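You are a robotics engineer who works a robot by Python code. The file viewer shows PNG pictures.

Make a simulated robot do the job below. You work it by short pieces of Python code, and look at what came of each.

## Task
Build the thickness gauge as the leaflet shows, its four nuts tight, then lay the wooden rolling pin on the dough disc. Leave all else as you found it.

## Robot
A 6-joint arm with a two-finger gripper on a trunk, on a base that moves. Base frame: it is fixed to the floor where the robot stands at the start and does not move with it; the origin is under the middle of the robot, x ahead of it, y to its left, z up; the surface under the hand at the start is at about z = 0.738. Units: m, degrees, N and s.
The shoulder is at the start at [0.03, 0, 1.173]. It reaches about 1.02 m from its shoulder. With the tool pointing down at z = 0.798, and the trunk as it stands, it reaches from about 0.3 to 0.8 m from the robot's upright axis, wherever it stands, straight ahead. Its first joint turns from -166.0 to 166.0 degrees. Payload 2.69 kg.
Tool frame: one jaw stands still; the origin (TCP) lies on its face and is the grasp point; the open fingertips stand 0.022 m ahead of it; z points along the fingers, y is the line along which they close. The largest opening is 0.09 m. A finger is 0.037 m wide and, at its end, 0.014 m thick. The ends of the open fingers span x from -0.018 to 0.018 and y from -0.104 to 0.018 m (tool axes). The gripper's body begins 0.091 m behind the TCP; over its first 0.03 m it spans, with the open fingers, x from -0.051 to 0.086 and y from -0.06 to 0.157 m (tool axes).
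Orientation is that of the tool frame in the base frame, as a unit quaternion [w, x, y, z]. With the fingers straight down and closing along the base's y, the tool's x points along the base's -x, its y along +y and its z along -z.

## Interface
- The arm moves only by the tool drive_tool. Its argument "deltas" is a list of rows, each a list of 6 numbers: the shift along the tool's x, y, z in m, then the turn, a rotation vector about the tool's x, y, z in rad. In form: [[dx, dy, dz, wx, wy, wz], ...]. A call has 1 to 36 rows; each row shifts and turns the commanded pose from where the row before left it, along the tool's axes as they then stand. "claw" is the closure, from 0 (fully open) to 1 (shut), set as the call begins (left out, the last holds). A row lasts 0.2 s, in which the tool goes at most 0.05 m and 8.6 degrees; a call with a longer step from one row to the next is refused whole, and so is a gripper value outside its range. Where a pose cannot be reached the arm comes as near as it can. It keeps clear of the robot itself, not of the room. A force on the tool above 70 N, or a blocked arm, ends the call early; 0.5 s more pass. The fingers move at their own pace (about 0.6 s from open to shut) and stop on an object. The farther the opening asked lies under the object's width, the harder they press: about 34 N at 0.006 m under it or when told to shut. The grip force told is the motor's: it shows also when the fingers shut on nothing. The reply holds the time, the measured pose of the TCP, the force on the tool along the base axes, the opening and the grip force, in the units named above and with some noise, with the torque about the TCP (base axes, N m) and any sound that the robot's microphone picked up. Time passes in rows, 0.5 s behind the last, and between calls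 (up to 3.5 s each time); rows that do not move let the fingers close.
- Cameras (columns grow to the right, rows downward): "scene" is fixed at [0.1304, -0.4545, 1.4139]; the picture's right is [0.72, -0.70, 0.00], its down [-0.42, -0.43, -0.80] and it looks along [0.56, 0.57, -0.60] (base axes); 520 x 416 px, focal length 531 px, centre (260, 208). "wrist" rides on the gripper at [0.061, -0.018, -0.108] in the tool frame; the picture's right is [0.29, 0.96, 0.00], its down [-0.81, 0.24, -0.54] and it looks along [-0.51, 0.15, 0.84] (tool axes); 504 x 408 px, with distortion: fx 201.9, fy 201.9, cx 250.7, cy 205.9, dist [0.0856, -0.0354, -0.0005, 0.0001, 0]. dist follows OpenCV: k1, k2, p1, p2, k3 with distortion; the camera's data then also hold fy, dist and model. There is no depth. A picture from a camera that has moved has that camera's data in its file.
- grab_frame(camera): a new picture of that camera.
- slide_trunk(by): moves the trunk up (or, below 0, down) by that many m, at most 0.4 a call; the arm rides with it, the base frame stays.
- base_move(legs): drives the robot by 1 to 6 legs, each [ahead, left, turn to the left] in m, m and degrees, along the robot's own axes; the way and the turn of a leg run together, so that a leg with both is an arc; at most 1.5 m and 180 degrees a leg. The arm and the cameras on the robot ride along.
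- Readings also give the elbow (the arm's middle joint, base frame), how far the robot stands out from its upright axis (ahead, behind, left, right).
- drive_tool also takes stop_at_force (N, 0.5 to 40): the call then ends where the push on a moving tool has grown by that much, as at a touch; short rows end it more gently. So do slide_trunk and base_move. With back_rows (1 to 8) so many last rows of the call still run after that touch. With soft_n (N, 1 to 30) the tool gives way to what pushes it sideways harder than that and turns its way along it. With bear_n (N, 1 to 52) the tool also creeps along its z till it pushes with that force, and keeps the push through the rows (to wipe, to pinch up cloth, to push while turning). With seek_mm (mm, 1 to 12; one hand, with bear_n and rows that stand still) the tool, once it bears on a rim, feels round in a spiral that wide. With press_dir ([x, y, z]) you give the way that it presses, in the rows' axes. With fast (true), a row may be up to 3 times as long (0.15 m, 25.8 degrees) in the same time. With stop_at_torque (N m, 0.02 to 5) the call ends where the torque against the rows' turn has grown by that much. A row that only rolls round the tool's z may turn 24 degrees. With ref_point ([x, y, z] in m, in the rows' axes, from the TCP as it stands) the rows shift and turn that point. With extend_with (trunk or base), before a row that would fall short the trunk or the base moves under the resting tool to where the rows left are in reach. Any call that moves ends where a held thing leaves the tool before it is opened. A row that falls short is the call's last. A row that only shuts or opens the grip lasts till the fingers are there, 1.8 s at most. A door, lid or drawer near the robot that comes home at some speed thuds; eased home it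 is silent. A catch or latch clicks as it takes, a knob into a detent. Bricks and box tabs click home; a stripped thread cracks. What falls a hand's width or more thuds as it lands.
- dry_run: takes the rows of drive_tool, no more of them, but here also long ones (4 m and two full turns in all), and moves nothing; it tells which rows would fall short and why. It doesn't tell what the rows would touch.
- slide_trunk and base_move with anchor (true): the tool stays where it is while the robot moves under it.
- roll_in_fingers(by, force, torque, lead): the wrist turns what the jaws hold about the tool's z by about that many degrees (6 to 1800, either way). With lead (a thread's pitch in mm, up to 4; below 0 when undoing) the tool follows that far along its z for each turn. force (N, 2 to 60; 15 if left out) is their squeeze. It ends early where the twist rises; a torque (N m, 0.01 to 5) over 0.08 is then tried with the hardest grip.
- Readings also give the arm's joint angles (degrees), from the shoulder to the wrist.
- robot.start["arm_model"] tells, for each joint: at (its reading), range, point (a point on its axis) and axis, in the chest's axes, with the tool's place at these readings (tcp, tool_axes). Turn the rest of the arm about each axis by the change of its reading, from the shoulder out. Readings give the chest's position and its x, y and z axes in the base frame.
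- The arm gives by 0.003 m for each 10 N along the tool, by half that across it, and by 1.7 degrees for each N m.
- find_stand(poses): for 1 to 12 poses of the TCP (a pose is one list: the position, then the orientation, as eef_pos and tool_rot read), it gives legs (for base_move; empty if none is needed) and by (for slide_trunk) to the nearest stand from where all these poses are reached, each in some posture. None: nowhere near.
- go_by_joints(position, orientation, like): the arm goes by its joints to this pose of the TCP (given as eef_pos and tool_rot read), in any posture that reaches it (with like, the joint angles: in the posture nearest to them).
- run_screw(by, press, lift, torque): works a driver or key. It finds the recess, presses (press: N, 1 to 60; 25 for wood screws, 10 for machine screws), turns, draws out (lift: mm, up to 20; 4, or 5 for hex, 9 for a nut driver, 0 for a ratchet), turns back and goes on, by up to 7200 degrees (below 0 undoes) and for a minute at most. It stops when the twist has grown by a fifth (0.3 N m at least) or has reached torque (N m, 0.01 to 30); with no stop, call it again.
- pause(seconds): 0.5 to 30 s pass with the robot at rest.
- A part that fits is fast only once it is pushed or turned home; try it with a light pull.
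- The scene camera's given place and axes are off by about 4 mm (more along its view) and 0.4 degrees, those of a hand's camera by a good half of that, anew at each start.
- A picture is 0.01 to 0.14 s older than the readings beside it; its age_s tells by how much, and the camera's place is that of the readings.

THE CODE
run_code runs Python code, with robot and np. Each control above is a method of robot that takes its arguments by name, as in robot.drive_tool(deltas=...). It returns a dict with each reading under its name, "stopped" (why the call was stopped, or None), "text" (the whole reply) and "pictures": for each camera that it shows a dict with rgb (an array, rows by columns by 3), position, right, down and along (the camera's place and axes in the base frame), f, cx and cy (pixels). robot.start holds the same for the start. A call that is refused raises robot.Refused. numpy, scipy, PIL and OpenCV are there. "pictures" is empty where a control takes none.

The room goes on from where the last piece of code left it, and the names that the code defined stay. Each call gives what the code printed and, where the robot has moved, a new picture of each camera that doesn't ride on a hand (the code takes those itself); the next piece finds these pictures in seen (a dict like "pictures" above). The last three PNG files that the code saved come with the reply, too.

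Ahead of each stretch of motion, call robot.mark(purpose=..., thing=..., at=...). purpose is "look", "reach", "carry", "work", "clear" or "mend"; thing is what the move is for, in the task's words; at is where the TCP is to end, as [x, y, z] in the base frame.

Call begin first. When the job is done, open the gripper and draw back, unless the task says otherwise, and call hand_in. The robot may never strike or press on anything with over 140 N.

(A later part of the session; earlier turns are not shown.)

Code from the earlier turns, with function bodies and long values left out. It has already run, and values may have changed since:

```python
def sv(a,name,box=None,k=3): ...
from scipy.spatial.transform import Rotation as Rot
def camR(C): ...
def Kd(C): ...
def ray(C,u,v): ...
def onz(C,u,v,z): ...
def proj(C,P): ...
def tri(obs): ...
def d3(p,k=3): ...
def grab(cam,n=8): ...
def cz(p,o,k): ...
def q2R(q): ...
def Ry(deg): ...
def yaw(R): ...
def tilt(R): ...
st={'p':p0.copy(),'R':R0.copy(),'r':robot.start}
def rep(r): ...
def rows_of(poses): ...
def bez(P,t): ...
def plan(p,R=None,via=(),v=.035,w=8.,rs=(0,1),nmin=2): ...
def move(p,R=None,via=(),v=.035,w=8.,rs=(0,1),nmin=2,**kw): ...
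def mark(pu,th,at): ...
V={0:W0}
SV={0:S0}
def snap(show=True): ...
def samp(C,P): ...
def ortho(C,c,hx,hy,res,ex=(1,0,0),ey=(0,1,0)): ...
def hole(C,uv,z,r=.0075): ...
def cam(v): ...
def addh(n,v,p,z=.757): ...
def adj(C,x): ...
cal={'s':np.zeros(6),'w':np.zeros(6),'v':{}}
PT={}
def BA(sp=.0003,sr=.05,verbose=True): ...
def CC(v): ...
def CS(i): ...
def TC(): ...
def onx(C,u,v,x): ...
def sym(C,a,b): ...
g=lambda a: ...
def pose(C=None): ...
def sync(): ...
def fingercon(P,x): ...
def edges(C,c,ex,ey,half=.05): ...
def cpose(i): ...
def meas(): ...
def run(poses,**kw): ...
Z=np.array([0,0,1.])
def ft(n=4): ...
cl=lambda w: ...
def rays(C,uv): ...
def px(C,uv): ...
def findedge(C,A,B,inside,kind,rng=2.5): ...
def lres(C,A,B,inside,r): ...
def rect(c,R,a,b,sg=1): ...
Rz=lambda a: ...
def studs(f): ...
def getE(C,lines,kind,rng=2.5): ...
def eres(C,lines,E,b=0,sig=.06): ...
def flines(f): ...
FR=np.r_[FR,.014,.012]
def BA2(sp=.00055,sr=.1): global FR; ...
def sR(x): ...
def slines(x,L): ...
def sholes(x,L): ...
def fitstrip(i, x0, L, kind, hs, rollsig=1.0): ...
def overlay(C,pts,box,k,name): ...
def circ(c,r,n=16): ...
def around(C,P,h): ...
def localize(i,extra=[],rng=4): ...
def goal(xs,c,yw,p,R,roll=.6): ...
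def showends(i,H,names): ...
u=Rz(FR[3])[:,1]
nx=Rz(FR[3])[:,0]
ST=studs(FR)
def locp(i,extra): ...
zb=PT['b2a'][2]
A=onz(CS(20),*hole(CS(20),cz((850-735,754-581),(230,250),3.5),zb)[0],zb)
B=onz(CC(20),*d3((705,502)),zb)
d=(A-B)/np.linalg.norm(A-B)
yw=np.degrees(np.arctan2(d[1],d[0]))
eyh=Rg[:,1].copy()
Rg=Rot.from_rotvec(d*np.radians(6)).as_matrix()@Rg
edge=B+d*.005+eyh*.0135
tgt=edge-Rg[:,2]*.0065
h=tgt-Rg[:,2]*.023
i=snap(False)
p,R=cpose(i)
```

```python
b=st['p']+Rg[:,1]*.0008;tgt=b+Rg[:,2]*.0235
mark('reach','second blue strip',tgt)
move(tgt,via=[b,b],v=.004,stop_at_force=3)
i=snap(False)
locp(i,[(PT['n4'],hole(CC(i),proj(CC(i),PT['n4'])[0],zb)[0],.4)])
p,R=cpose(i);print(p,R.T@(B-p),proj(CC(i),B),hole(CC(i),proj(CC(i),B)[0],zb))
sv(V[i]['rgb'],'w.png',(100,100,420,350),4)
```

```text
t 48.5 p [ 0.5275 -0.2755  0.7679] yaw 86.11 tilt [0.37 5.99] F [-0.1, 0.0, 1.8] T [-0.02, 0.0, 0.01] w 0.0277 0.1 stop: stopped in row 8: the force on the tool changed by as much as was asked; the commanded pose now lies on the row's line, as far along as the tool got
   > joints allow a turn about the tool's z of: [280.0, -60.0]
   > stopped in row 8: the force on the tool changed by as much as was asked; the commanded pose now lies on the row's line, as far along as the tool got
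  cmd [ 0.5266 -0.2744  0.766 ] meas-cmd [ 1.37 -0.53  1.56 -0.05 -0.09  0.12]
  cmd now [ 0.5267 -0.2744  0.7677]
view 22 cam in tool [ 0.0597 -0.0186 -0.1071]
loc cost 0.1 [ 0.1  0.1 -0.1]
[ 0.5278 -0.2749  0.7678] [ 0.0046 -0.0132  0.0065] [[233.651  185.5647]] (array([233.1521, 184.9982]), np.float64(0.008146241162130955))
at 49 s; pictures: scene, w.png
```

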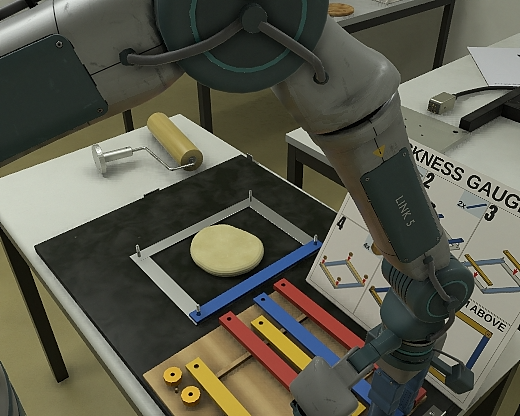

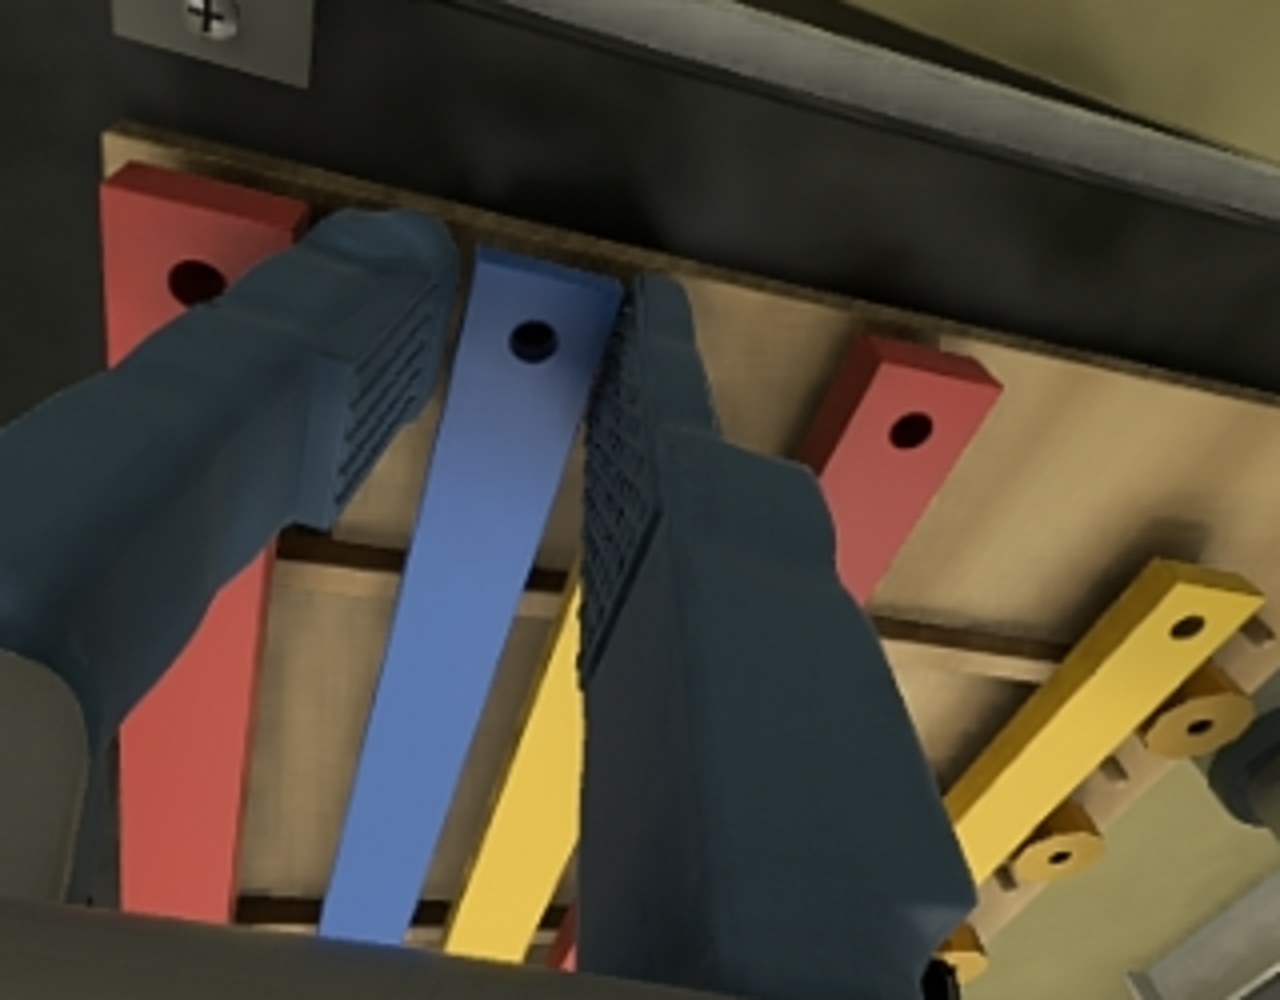

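```python
b=st['p']+Z*.0003
r=run([(b,st['R'])],claw=cl(.0225))
if r['finger_force']>1: r=run([(b,st['R'])],claw=cl(.016))
i=snap(False);sv(V[i]['rgb'],'w.png',(100,100,420,350),4)
```

```text
t 49.3 p [ 0.5278 -0.2758  0.7684] yaw 86.10 tilt [0.46 6.23] F [-0.8, 0.0, -0.3] T [-0.03, -0.01, -0.06] w 0.0239 10.0 stop: None
   > joints allow a turn about the tool's z of: [280.0, -60.0]
  cmd [ 0.5267 -0.2744  0.768 ] meas-cmd [ 1.2  -1.06  0.54 -0.    0.09  0.07]
t 49.9 p [ 0.5288 -0.2757  0.7692] yaw 86.02 tilt [0.38 6.15] F [-0.1, 0.0, -0.6] T [-0.07, -0.01, 0.01] w 0.0234 33.1 stop: None
   > mean force: [-0.19, -0.27, -0.11]
   > joints allow a turn about the tool's z of: [280.0, -60.0]
  cmd [ 0.5267 -0.2744  0.768 ] meas-cmd [ 1.92 -1.19  0.85 -0.16  0.07 -0.  ]
view 23 cam in tool [ 0.0605 -0.0175 -0.107 ]
at 50 s; pictures: scene, w.png
```

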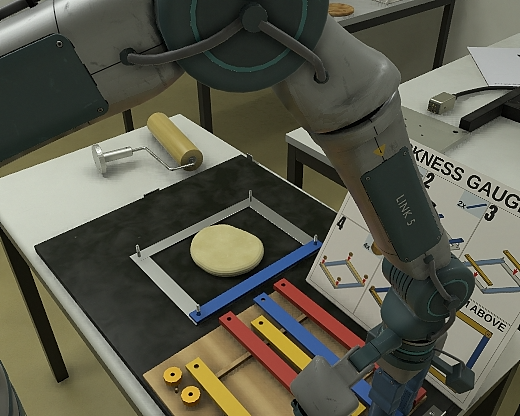

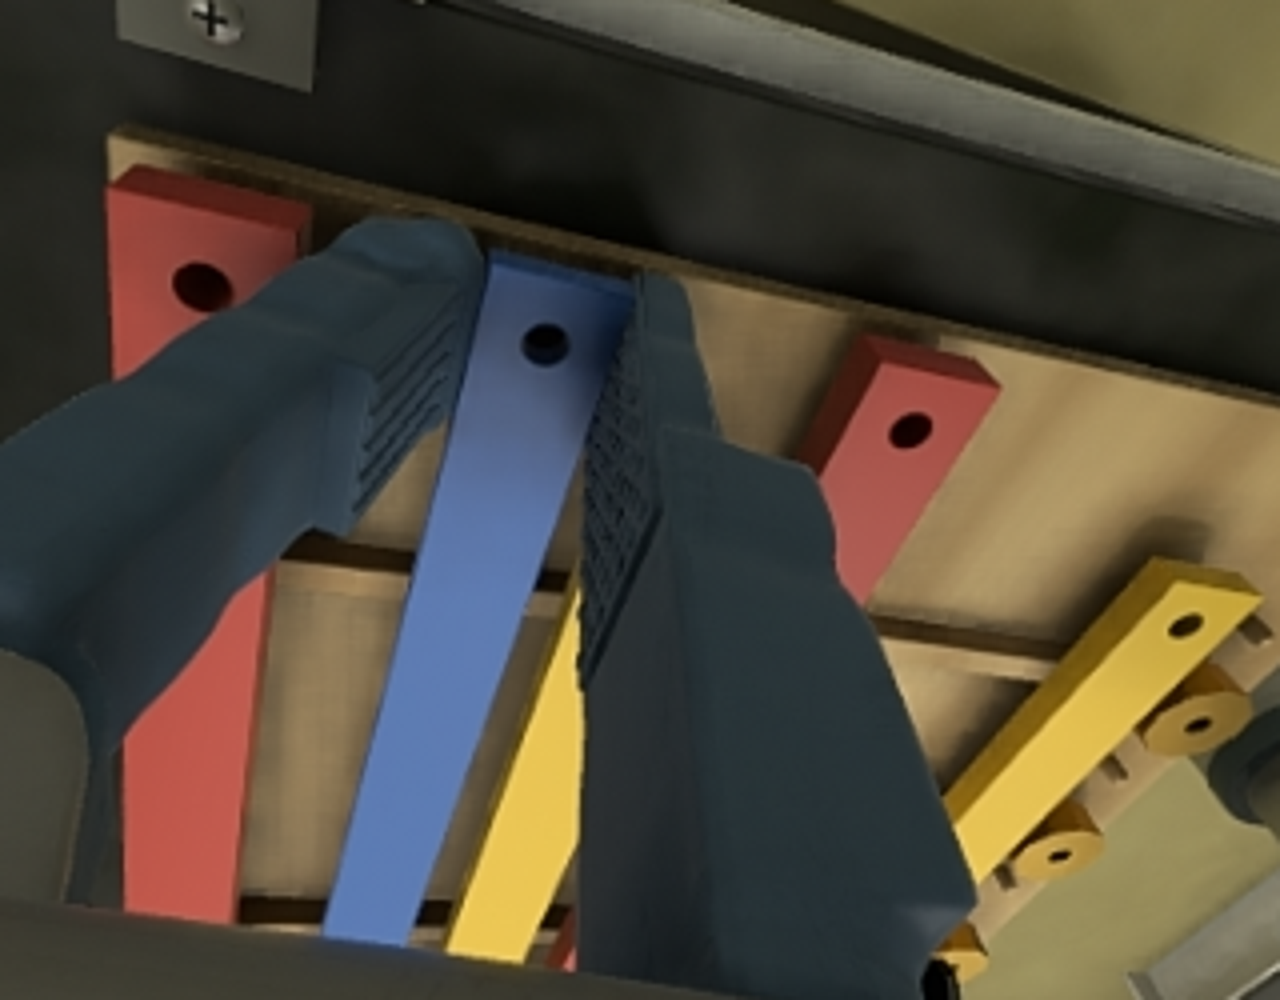

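```python
tgt=st['p']+Z*.045+u*.005
mark('carry','second blue strip',tgt)
move(tgt,via=[st['p']+Z*.03],v=.015)
i=snap(False);sv(np.hstack([V[i-1]['rgb'][130:350,140:300],V[i]['rgb'][130:350,140:300]]),'w.png',None,4)
```

```text
t 51.5 p [ 0.5283 -0.2694  0.8139] yaw 86.03 tilt [0.21 6.16] F [-0.7, -0.2, -0.1] T [-0.04, 0.04, 0.01] w 0.0234 33.1 stop: None
   > joints allow a turn about the tool's z of: [280.0, -60.0]
  cmd [ 0.5271 -0.2694  0.813 ] meas-cmd [ 0.84 -0.49  1.04 -0.2  -0.09  0.09]
view 24 cam in tool [ 0.062  -0.0167 -0.1079]
at 52 s; pictures: scene, w.png
```

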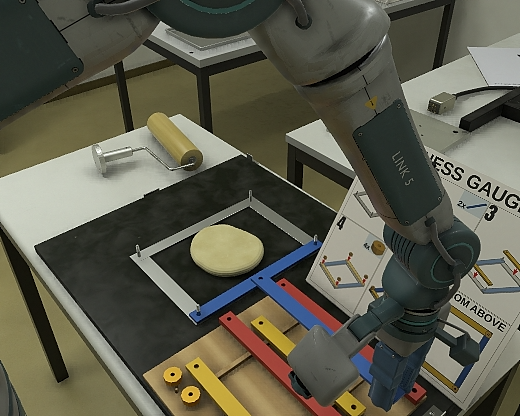

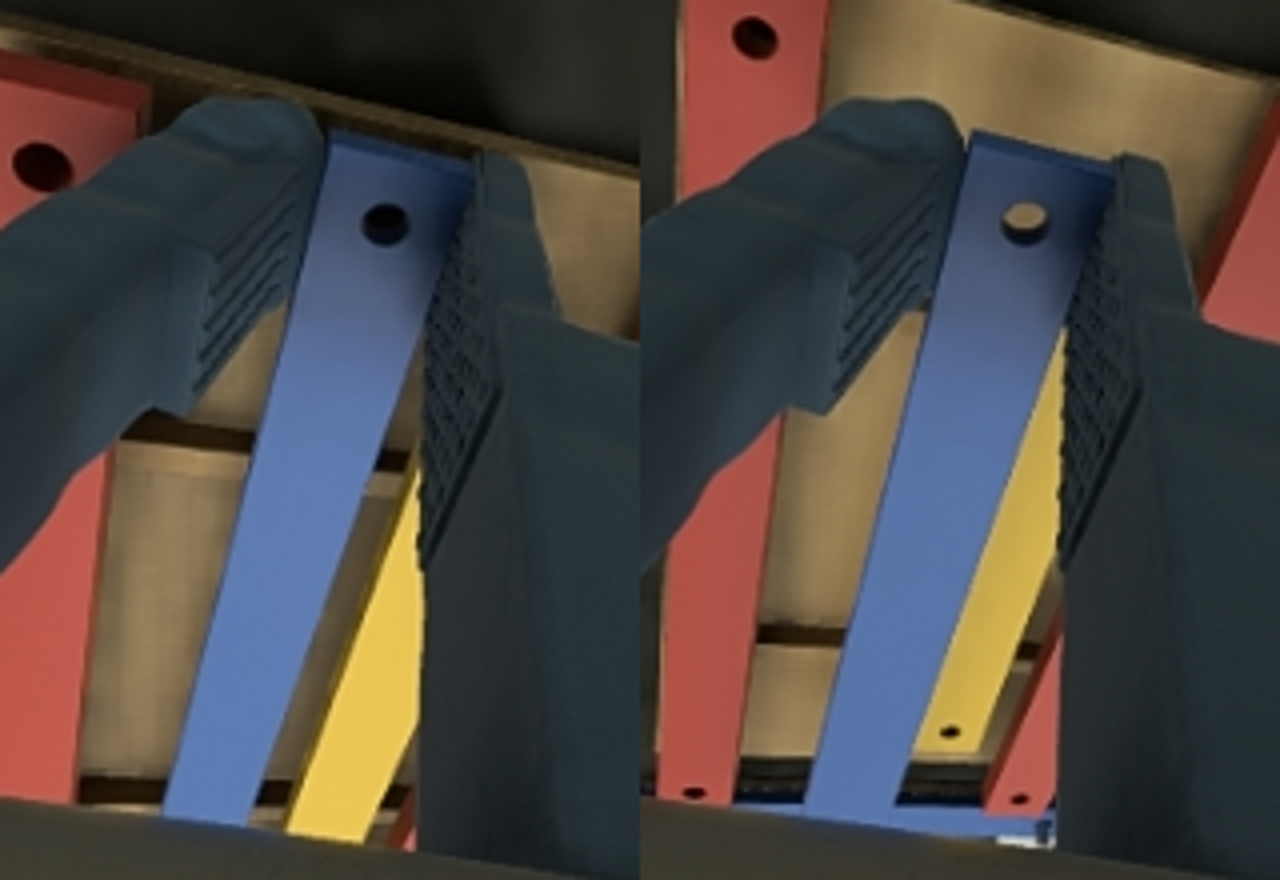

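```python
locp(24,[(PT['r2a'],cz((694-640,793),(140,130),4),.4),(PT['y2a'],cz((950-640,732),(140,130),4),.3),(PT['n4'],hole(CC(24),proj(CC(24),PT['n4'])[0],zb)[0],.4)])
p,R=cpose(24)
nh=cz((385,224),(140,130),4)
Hn=p+R@np.array([.0046,-.0115,.0065]);x0=np.r_[Hn+d*.135,0,0,np.radians(yw),.0119,.0122,.002,.001]
hs=[('W',0,np.array(nh),.25),('S',1,hole(CS(24),(262,279),Hn[2])[0],.2)]
xs,H=fitstrip(24,x0,FR[4],'blue',hs,rollsig=3)
st['p']=p
cg=(ST['NL']+ST['FL'])/2+Z*.046
tp,tR,D=goal(xs,cg,FR[3],p,R,roll=.5);print(tp,yaw(tR),tilt(tR))
st['R']=R
mark('carry','second blue strip',tp)
move(tp,tR,via=[p+Z*.03+u*.1,tp+Z*.05-u*.05],rs=(.25,.95),v=.035)
i=snap();sv(SV[i]['rgb'],'s.png',(80,160,300,300),6)
```

```text
loc cost 0.2 [0.1 0.2 0.2]
cost 12.0 c [ 0.5488 -0.1394  0.8041] rpy [-1.31 -0.12 85.46] hw,end [0.0122 0.0126] bias [0.407  0.0806]
[('W', 0, array([-0.14,  0.05])), ('S', 1, array([-0.33,  0.54]))]
{'S': [(0, 100, 0.38), (1, 68, 0.44), (3, 9, 0.43)], 'W': [(0, 121, 0.09), (1, 115, 0.07)]}
[0.485  0.2523 0.7995] -2.9311208510580897 [ 6.5834 -0.0577]
t 56.3 p [0.4873 0.2519 0.7988] yaw -2.95 tilt [6.66 0.17] F [0.3, 0.8, -0.9] T [0.04, 0.06, 0.02] w 0.0234 32.9 stop: None
   > joints allow a turn about the tool's z of: [160.0, -180.0]
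  cmd [0.485  0.2523 0.7995] meas-cmd [ 2.39 -0.71 -0.56  0.05  0.28 -0.02]
view 25 cam in tool [ 0.0605 -0.0185 -0.108 ]
at 56 s; pictures: scene, w.png, s.png
```

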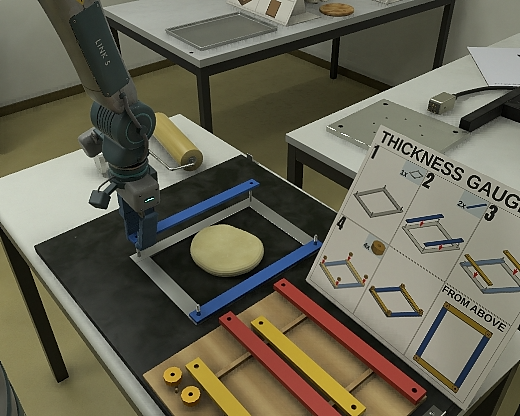

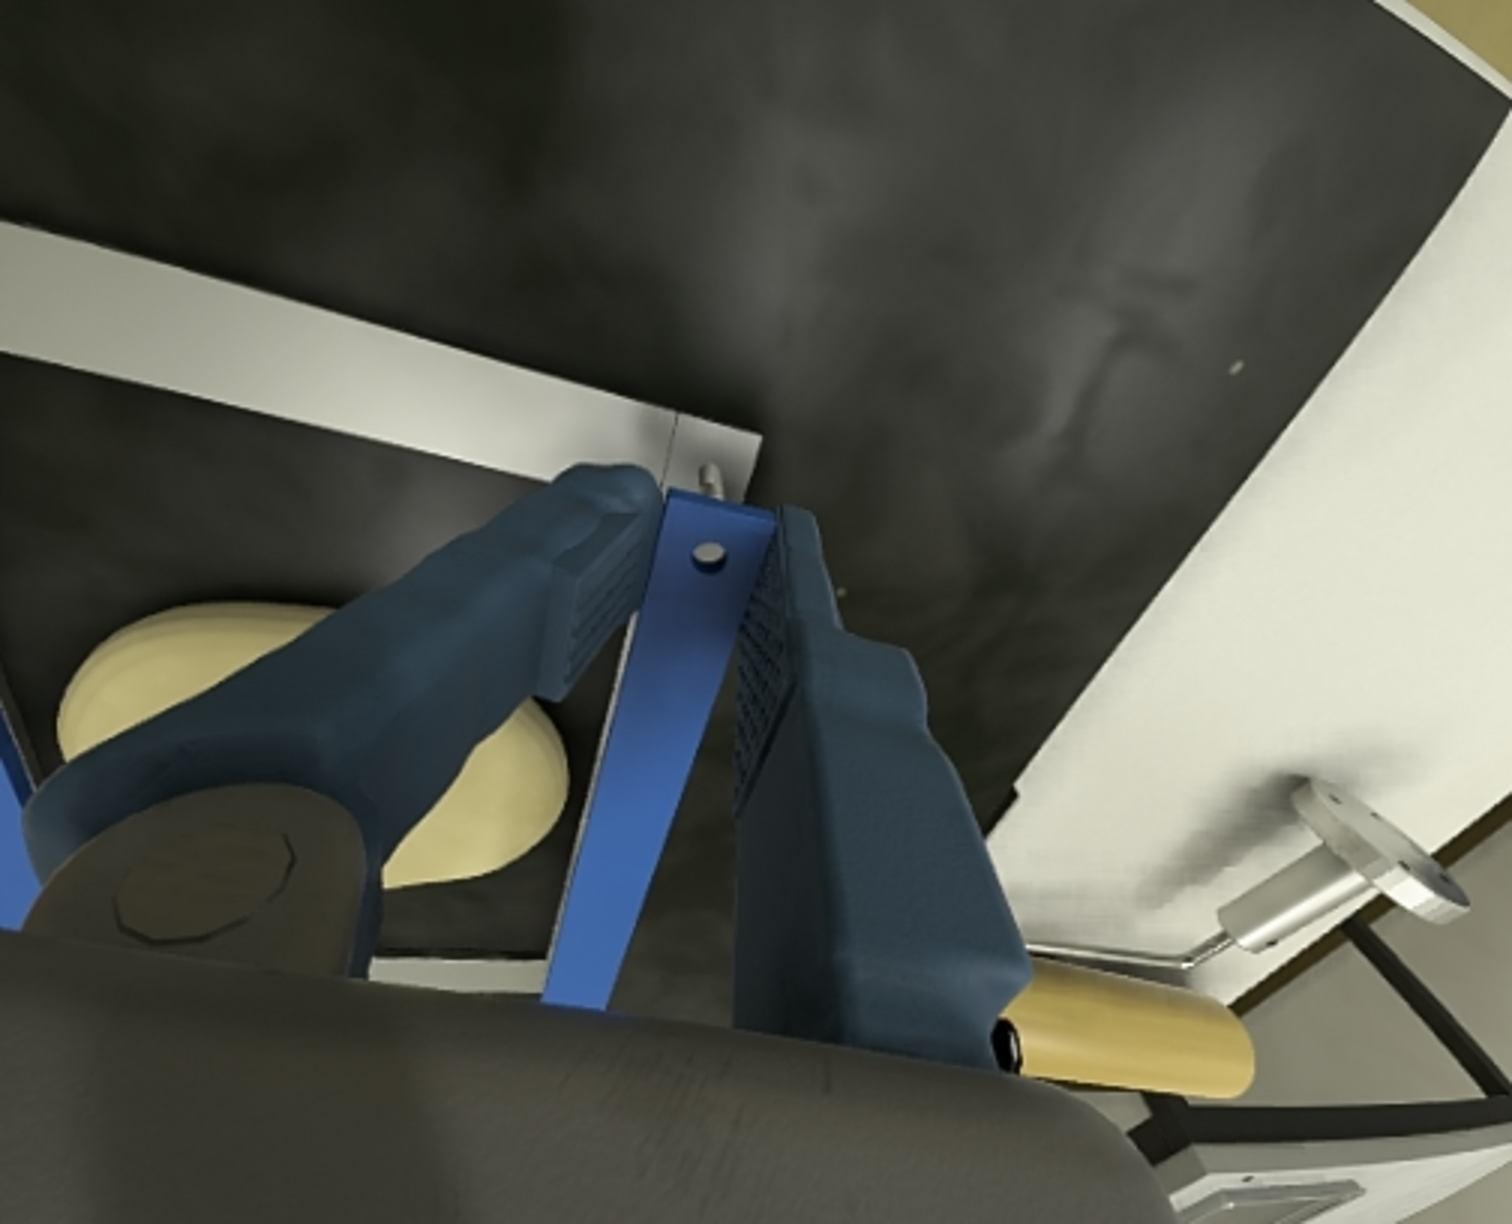

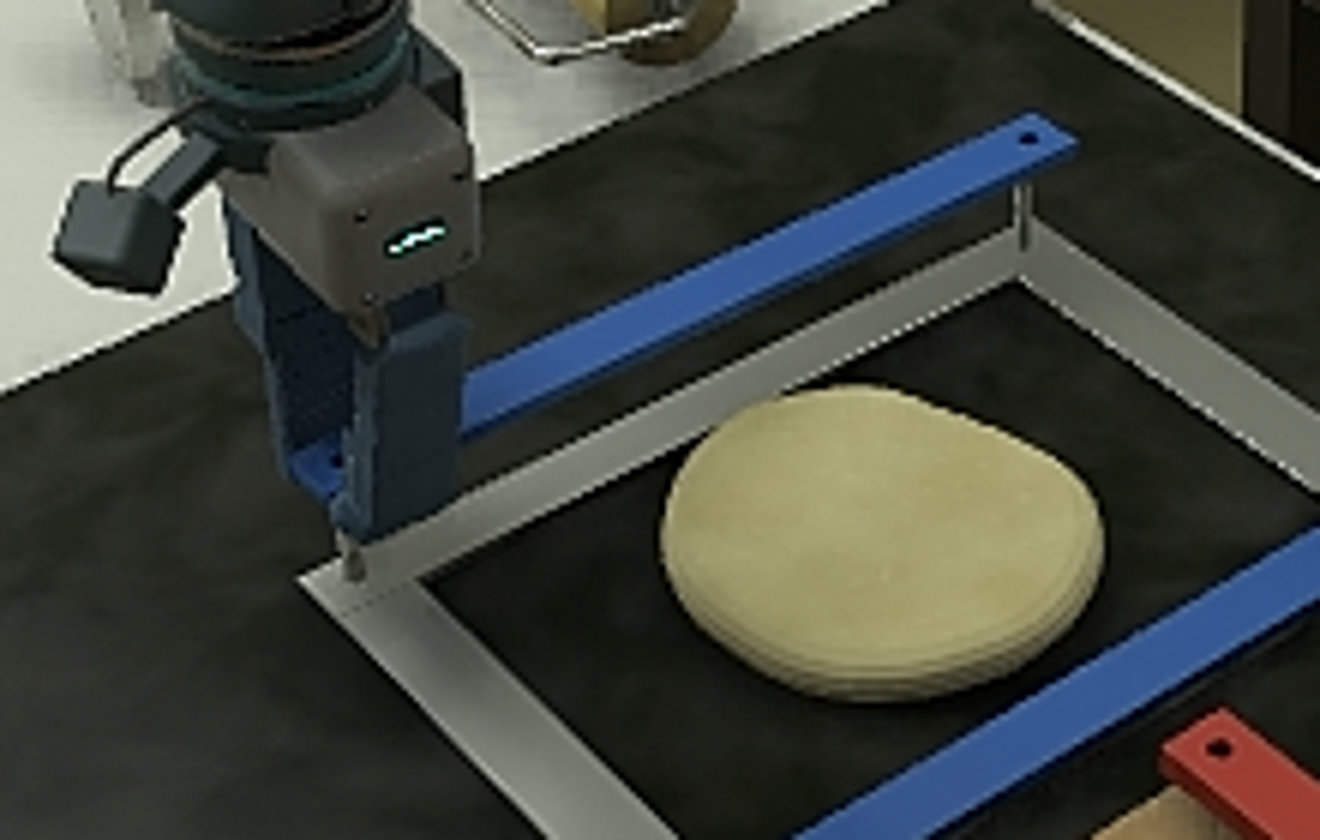

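```python
cNL=lambda:ST['NL']-nx*(FR[6]+.0001)+u*(FR[7]+.0001)
localize(25,[(cNL(),d3((763,435)),.4)])
def pred(xs,cg,D):
    x0=xs.copy();x0[:3]=cg;x0[3:6]=Rot.from_matrix(D@sR(xs)).as_euler('xyz');x0[6:]=[.0119,.0122,.002,.001];return x0
x0=pred(xs,cg+[.002,0,0],D);H=sholes(x0,FR[4])
hs=[('W',0,np.array(nh),.25),('S',1,hole(CS(25),cz((1029,139),(80,160),6),H[1][2])[0],.15)]
xs,H=fitstrip(25,x0,FR[4],'blue',hs,rollsig=2);print(H[0]-ST['NL'],H[1]-ST['FL'])
st['p'],st['R']=cpose(25)
cg=(ST['NL']+ST['FL'])/2+Z*.0365
tp,tR,D=goal(xs,cg,FR[3],st['p'],st['R'],roll=0);print(tp-st['p'],yaw(tR),tilt(tR))
assert np.linalg.norm(tp-st['p'])<.015
mark('carry','second blue strip',tp)
move(tp,tR,v=.006)
i=snap(False);localize(i)
x0=pred(xs,cg,D);H=sholes(x0,FR[4])
hs=[('W',0,np.array(nh),.25),('S',1,hole(CS(i),proj(CS(i),H[1])[0],H[1][2])[0],.15)]
xs,H=fitstrip(i,x0,FR[4],'blue',hs);print(H[0]-ST['NL'],H[1]-ST['FL'])
showends(i,H,('NL','FL'));overlay(CC(i),np.r_[circ(ST['NL'],.003),circ(np.r_[ST['NL'][:2],H[0][2]],.004),[cNL()]],(200,130,280,210),12,'b.png');
```

```text
loc cost 37.4 [-0.9  0.2  0.3] [-0.15 -0.18  0.02] [(1, 11), (2, 256), (3, 37), (6, 182), (7, 56)]
cost 22.9 c [0.6175 0.2316 0.7896] rpy [ 0.01  0.48 -3.57] hw,end [0.0119 0.0137] bias [0.4703 0.1184]
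[('W', 0, array([ 0.16, -0.05])), ('S', 1, array([0.03, 0.44]))]
{'S': [(0, 90, 0.53), (1, 104, 0.48), (2, 5, 0.33)], 'W': [(0, 117, 0.1), (1, 124, 0.11), (2, 33, 0.15)]}
[ 0.002  -0.002   0.0476] [ 0.002  -0.0022  0.0453]
[-0.0021  0.002  -0.0111] -3.0322904775622526 [ 6.5019 -0.432 ]
t 57.1 p [0.4845 0.2528 0.7911] yaw -2.98 tilt [ 6.76 -0.29] F [-0.4, 1.0, -1.4] T [0.03, 0.07, 0.02] w 0.0234 32.9 stop: None
   > joints allow a turn about the tool's z of: [160.0, -180.0]
  cmd [0.4862 0.2525 0.7877] meas-cmd [-1.79 -0.41  2.53  0.17  0.07  0.19]
view 26 cam in tool [ 0.0609 -0.0196 -0.1061]
loc cost 9.9 [-0.4  0.6  1.7] [-0.04 -0.06  0.14] [(2, 249), (6, 170), (7, 38)]
cost 18.8 c [0.6161 0.2335 0.78  ] rpy [ 0.14 -0.11 -3.5 ] hw,end [0.012  0.0139] bias [0.3348 0.1201]
[('W', 0, array([ 0.14, -0.02])), ('S', 1, array([-0.05,  0.22]))]
{'S': [(0, 97, 0.38), (1, 104, 0.34), (2, 5, 0.25)], 'W': [(0, 117, 0.1), (1, 124, 0.12), (2, 33, 0.14)]}
[ 0.0005 -0.0002  0.0366] [ 0.0005 -0.0002  0.0371]
at 57 s; pictures: scene, a.png, b.png
```

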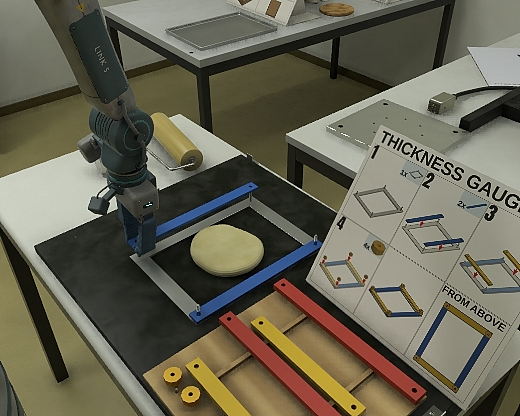

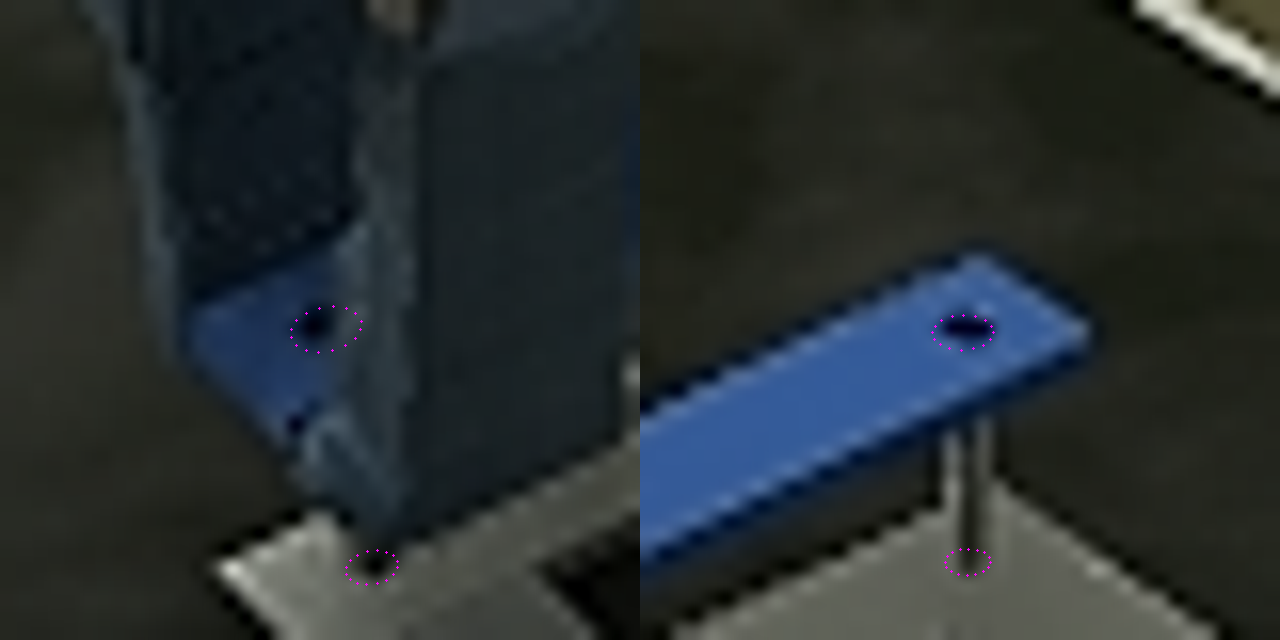

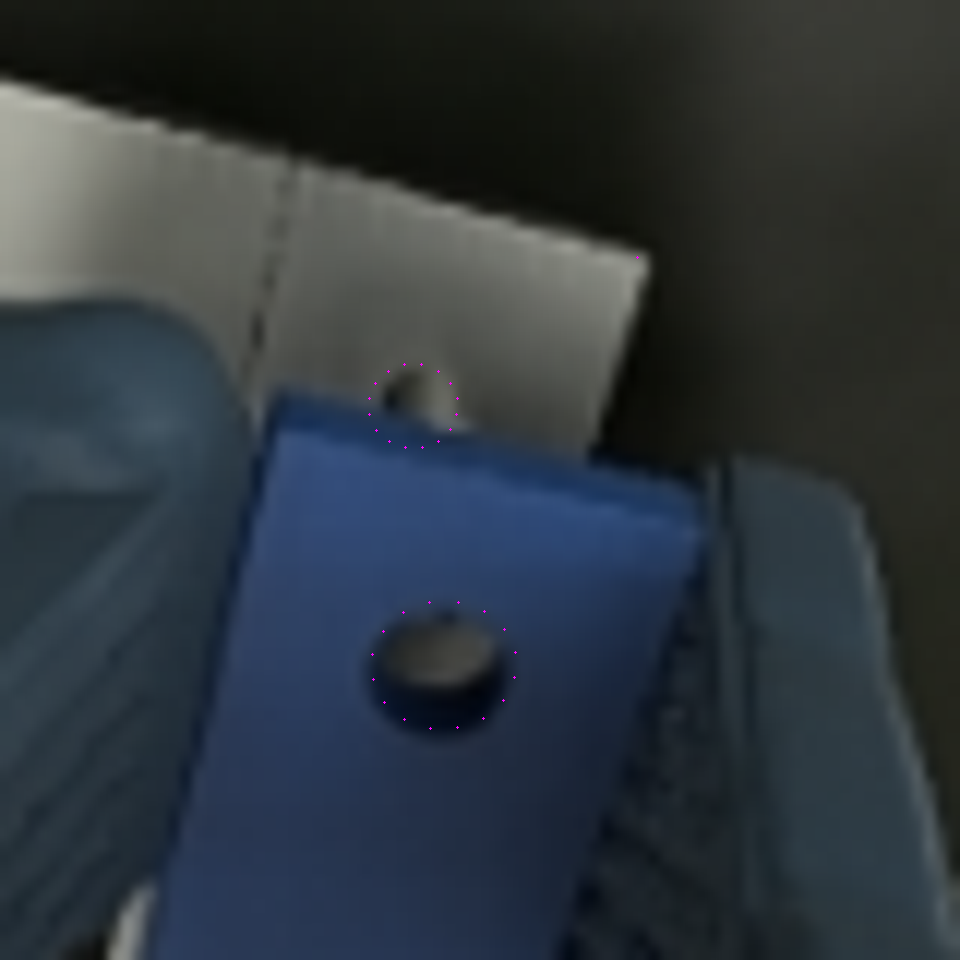

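```python
b=st['p']+[-.0005,.0002,0];tgt=b-Z*.0225
mark('carry','second blue strip',tgt)
move(tgt,via=[b,b],v=.0035,stop_at_force=2.2)
i=snap(False);sv(SV[i]['rgb'],'s.png',(80,160,300,300),6);sv(V[i]['rgb'],'w.png',(170,120,320,250),6)
```

```text
t 58.6 p [0.4831 0.2545 0.7813] yaw -2.98 tilt [ 6.76 -0.29] F [0.4, 0.2, -0.6] T [-0.02, 0.07, -0.02] w 0.0234 32.1 stop: stopped in row 5: the force on the tool changed by as much as was asked; the commanded pose now lies on the row's line, as far along as the tool got
   > joints allow a turn about the tool's z of: [160.0, -180.0]
   > stopped in row 5: the force on the tool changed by as much as was asked; the commanded pose now lies on the row's line, as far along as the tool got
  cmd [0.4857 0.2527 0.7652] meas-cmd [-2.38  1.35 17.09  0.14  0.12 -0.01]
  cmd now [0.4857 0.2527 0.7823]
view 27 cam in tool [ 0.0604 -0.0184 -0.1098]
at 59 s; pictures: scene, s.png, w.png
```

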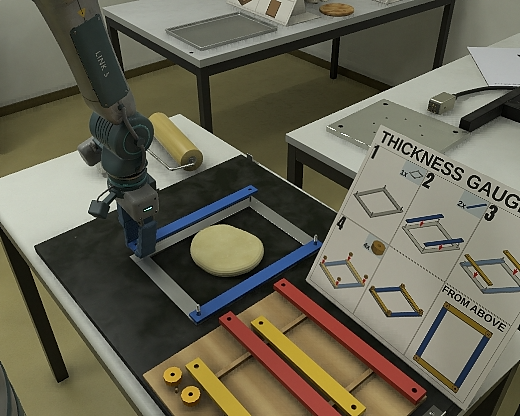

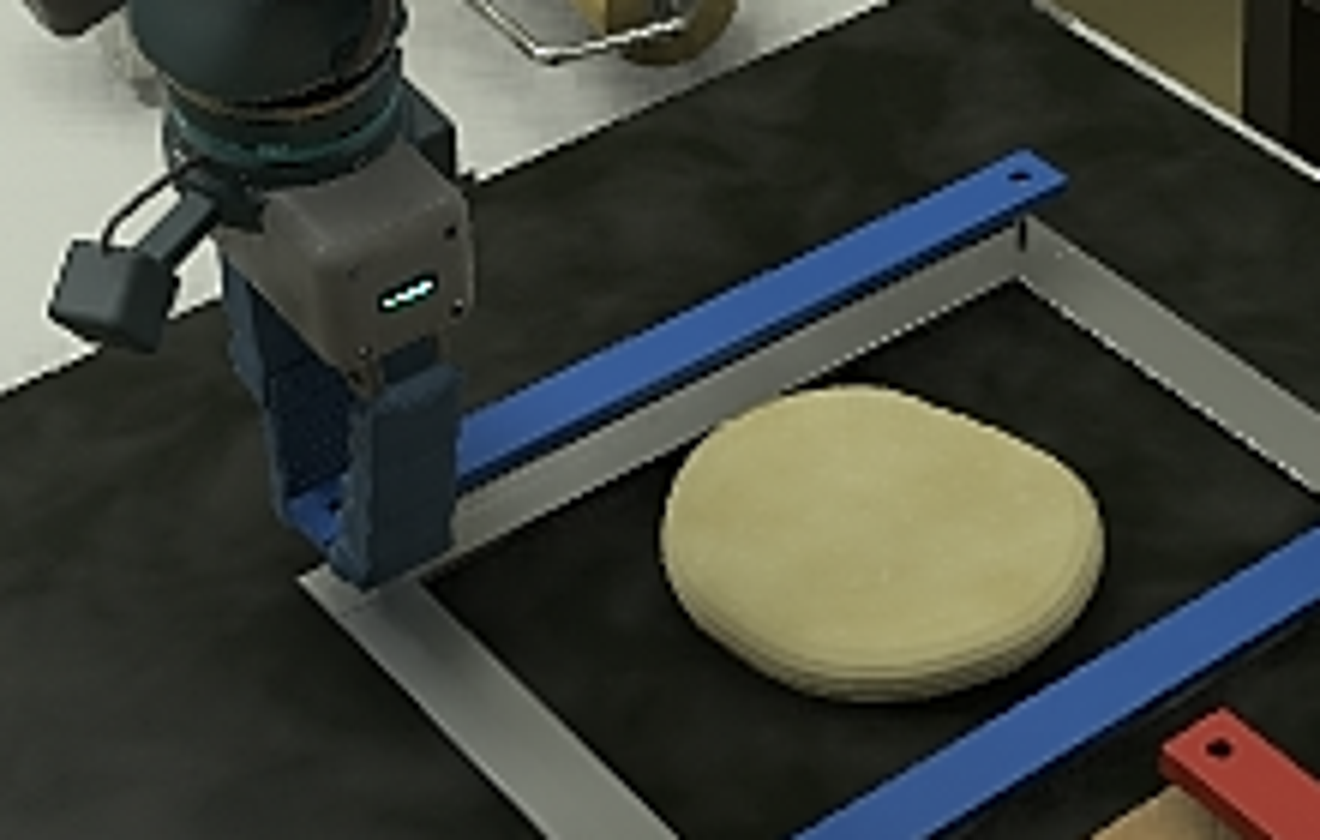

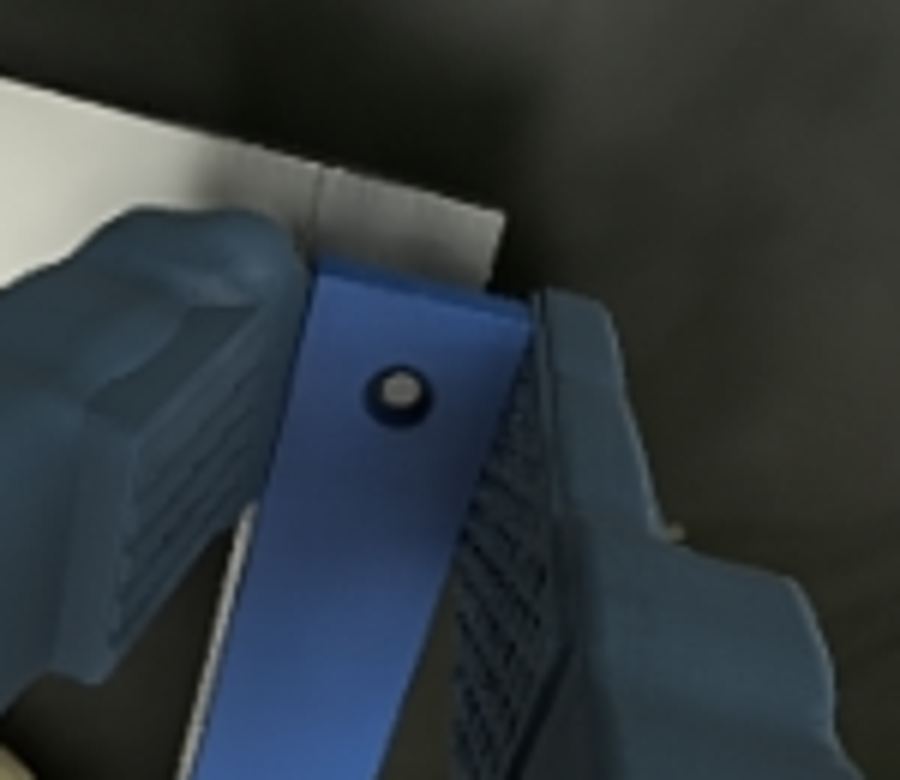

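```python
localize(i,[(cNL(),cz((506,212),(170,120),6),.3)])
x0=xs.copy();x0[2]-=.006;H=sholes(x0,FR[4])
hs=[('W',0,np.array(nh),.25),('S',1,hole(CS(i),proj(CS(i),H[1])[0],H[1][2])[0],.2)]
xs,H=fitstrip(i,x0,FR[4],'blue',hs);print(H[0]-ST['NL'],H[1]-ST['FL'])
showends(i,H,('NL','FL'));print(onz(CC(i),*cz((400,388),(170,120),6),ST['NL'][2]+.0275)-ST['NL'])
```

```text
loc cost 9.4 [-2.4  0.9  0.9] [-0.06 -0.07  0.04] [(2, 247), (6, 164)]
cost 8.9 c [0.6148 0.233  0.7737] rpy [-0.2  -0.14 -3.59] hw,end [0.012  0.0139] bias [0.2828 0.0431]
[('W', 0, array([ 0.1 , -0.04])), ('S', 1, array([0.29, 0.15]))]
{'S': [(0, 81, 0.29), (1, 103, 0.27)], 'W': [(0, 118, 0.04), (1, 125, 0.04), (2, 33, 0.04)]}
[-0.0008 -0.0005  0.0303] [-0.0008 -0.0009  0.0309]
[-0.0004 -0.0001  0.0275]
at 59 s; pictures: a.png
```

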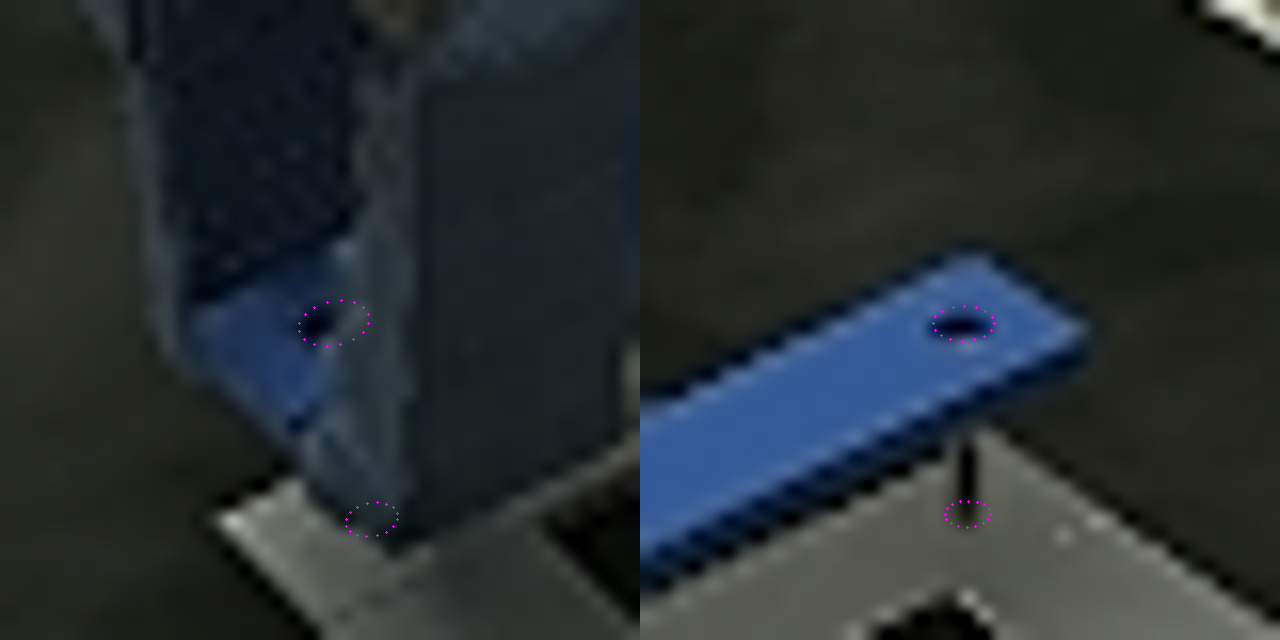

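```python
def framecheck(i): print('frame',[(k,len(r),round(float(lres(CS(i),*flines(FR)[k],r).mean()-cal['b'][0]),2)) for k,r,_ in getE(CS(i),flines(FR),'frame')])
framecheck(i)
b=st['p']+[.0008,0,0];tgt=b-Z*.0165
mark('carry','second blue strip',tgt)
move(tgt,via=[b,b],v=.0035,stop_at_force=3)
i=snap(False);sv(SV[i]['rgb'],'s.png',(80,160,300,300),6);sv(V[i]['rgb'],'w.png',(170,120,320,250),6)
```

```text
frame [(2, 51, 0.05), (3, 60, 0.03), (5, 23, -0.06), (6, 44, 0.02), (7, 54, 0.06)]
t 60.4 p [0.4839 0.2549 0.7714] yaw -2.98 tilt [ 6.76 -0.29] F [0.5, 1.1, 1.0] T [0.03, 0.1, 0.02] w 0.0234 32.1 stop: stopped in row 7: the force on the tool changed by as much as was asked; the commanded pose now lies on the row's line, as far along as the tool got
   > joints allow a turn about the tool's z of: [170.0, -180.0]
   > stopped in row 7: the force on the tool changed by as much as was asked; the commanded pose now lies on the row's line, as far along as the tool got
  cmd [0.4865 0.2527 0.7658] meas-cmd [-2.61  1.6   5.18  0.03  0.11  0.08]
  cmd now [0.4865 0.2527 0.771 ]
view 28 cam in tool [ 0.0608 -0.0189 -0.107 ]
at 60 s; pictures: scene, s.png, w.png
```

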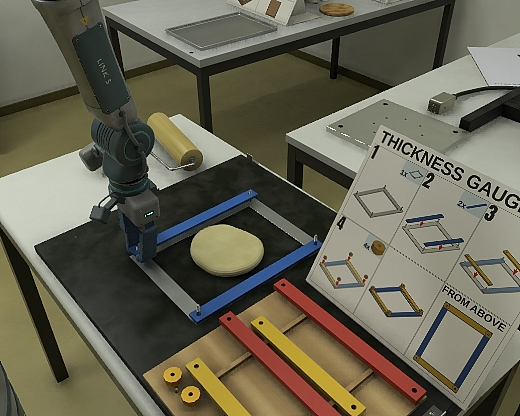

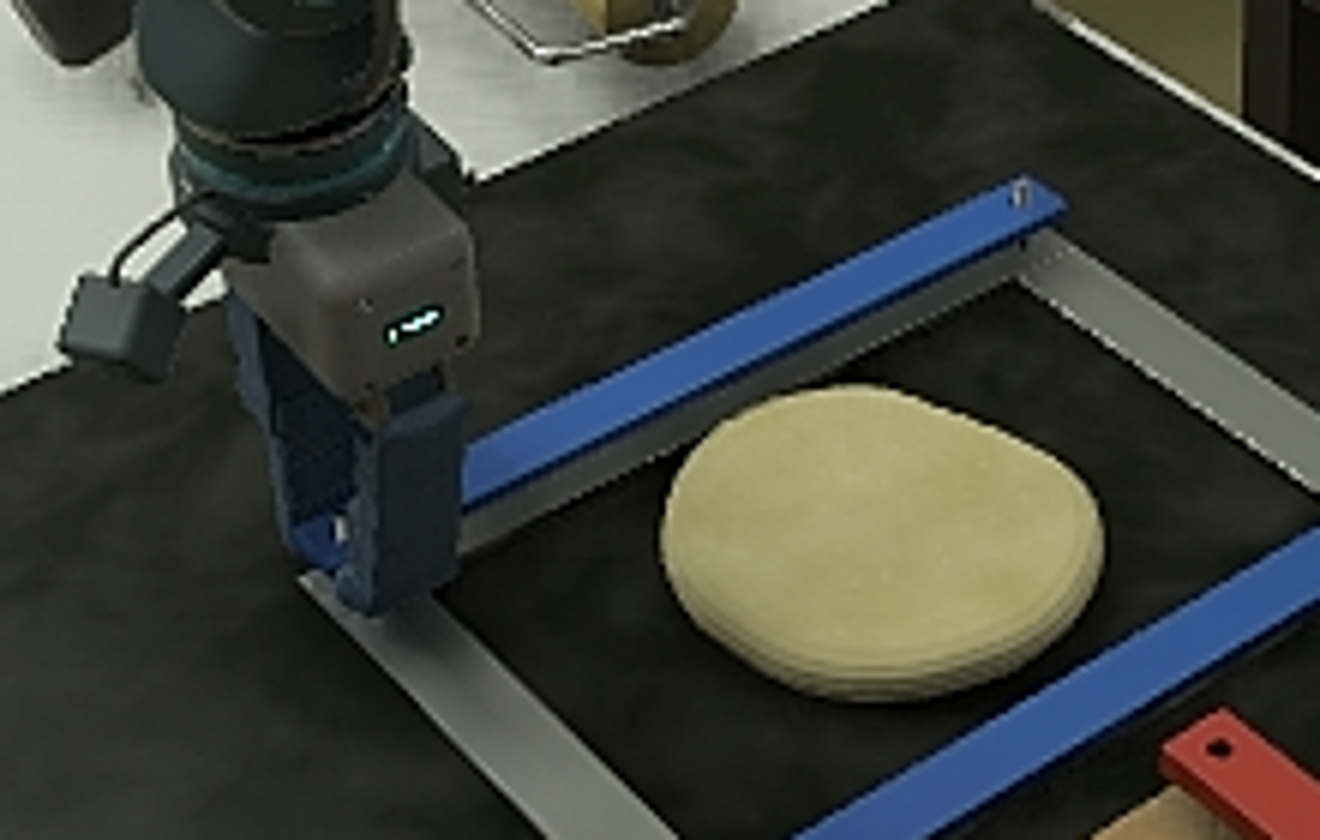

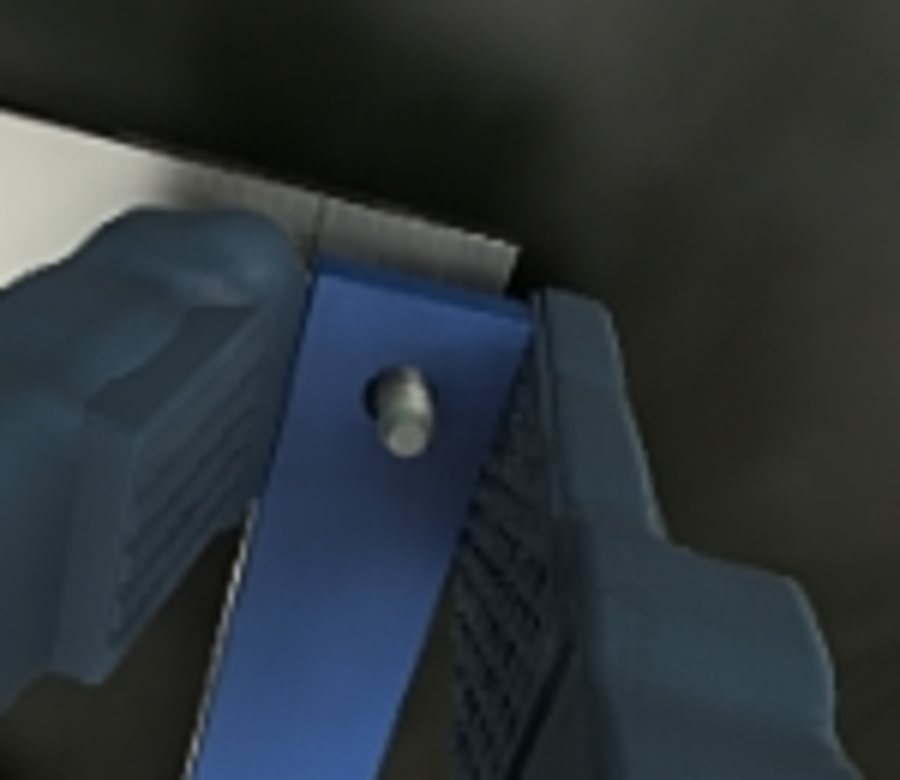

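```python
b=st['p']+[.0002,.0007,0];tgt=b-Z*.0055
mark('carry','second blue strip',tgt)
move(tgt,via=[b],v=.003,stop_at_force=4)
b=st['p']+u*.0018+Z*.0005
mark('clear','second blue strip',b+Z*.035)
R_=st['R']
run([(b,R_),(b,R_),(b+Z*.005,R_),(b+Z*.018,R_),(b+Z*.035,R_)],claw=cl(.034))
i=snap(False);sv(SV[i]['rgb'],'s.png',(80,160,300,300),6)
zy=PT['y2a'][2]
Y1a=onz(CS(i),*hole(CS(i),(194,365),zy)[0],zy);Y1b=onz(CC(20),*d3((1155,721)),zy);print(Y1a,Y1b,np.linalg.norm(Y1a-Y1b),onz(CC(16),*d3((1121,988)),zy))
print({k:PT[k] for k in PT if k.startswith('peg') or k.startswith('n')})
```

```text
t 61.3 p [0.4833 0.2542 0.7697] yaw -2.98 tilt [ 6.76 -0.29] F [0.1, -0.3, -0.9] T [0.05, 0.06, -0.01] w 0.0234 32.7 stop: stopped in row 2: the force on the tool changed by as much as was asked; the commanded pose now lies on the row's line, as far along as the tool got
   > joints allow a turn about the tool's z of: [170.0, -180.0]
   > stopped in row 2: the force on the tool changed by as much as was asked; the commanded pose now lies on the row's line, as far along as the tool got
  cmd [0.4867 0.2534 0.7655] meas-cmd [-2.81 -0.14  4.83  0.2   0.21  0.09]
  cmd now [0.4867 0.2533 0.7704]
t 62.8 p [0.484  0.2571 0.8075] yaw -2.98 tilt [ 6.76 -0.29] F [0.0, -0.5, 1.1] T [0.03, 0.03, -0.02] w 0.0346 0.2 stop: None
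   > joints allow a turn about the tool's z of: [160.0, -180.0]
  cmd [0.4868 0.2551 0.8059] meas-cmd [-2.88  0.41  1.42  0.1   0.11  0.04]
view 29 cam in tool [ 0.0609 -0.021  -0.1076]
[ 0.3972 -0.0388  0.7617] [ 0.3827 -0.2334  0.7617] 0.19511157319908665 [ 0.3961 -0.0386  0.7617]
{'n3': array([ 0.3594, -0.1385,  0.761 ]), 'n4': array([ 0.3548, -0.1998,  0.7608]), 'peg2': array([ 0.3511, -0.1035,  0.7508]), 'peg3': array([ 0.3488, -0.1644,  0.7528]), 'peg4': array([ 0.3453, -0.2233,  0.7532]), 'n1': array([ 0.3638, -0.0261,  0.7614]), 'n2': array([ 0.3627, -0.0696,  0.7611])}
at 63 s; pictures: scene, s.png
```

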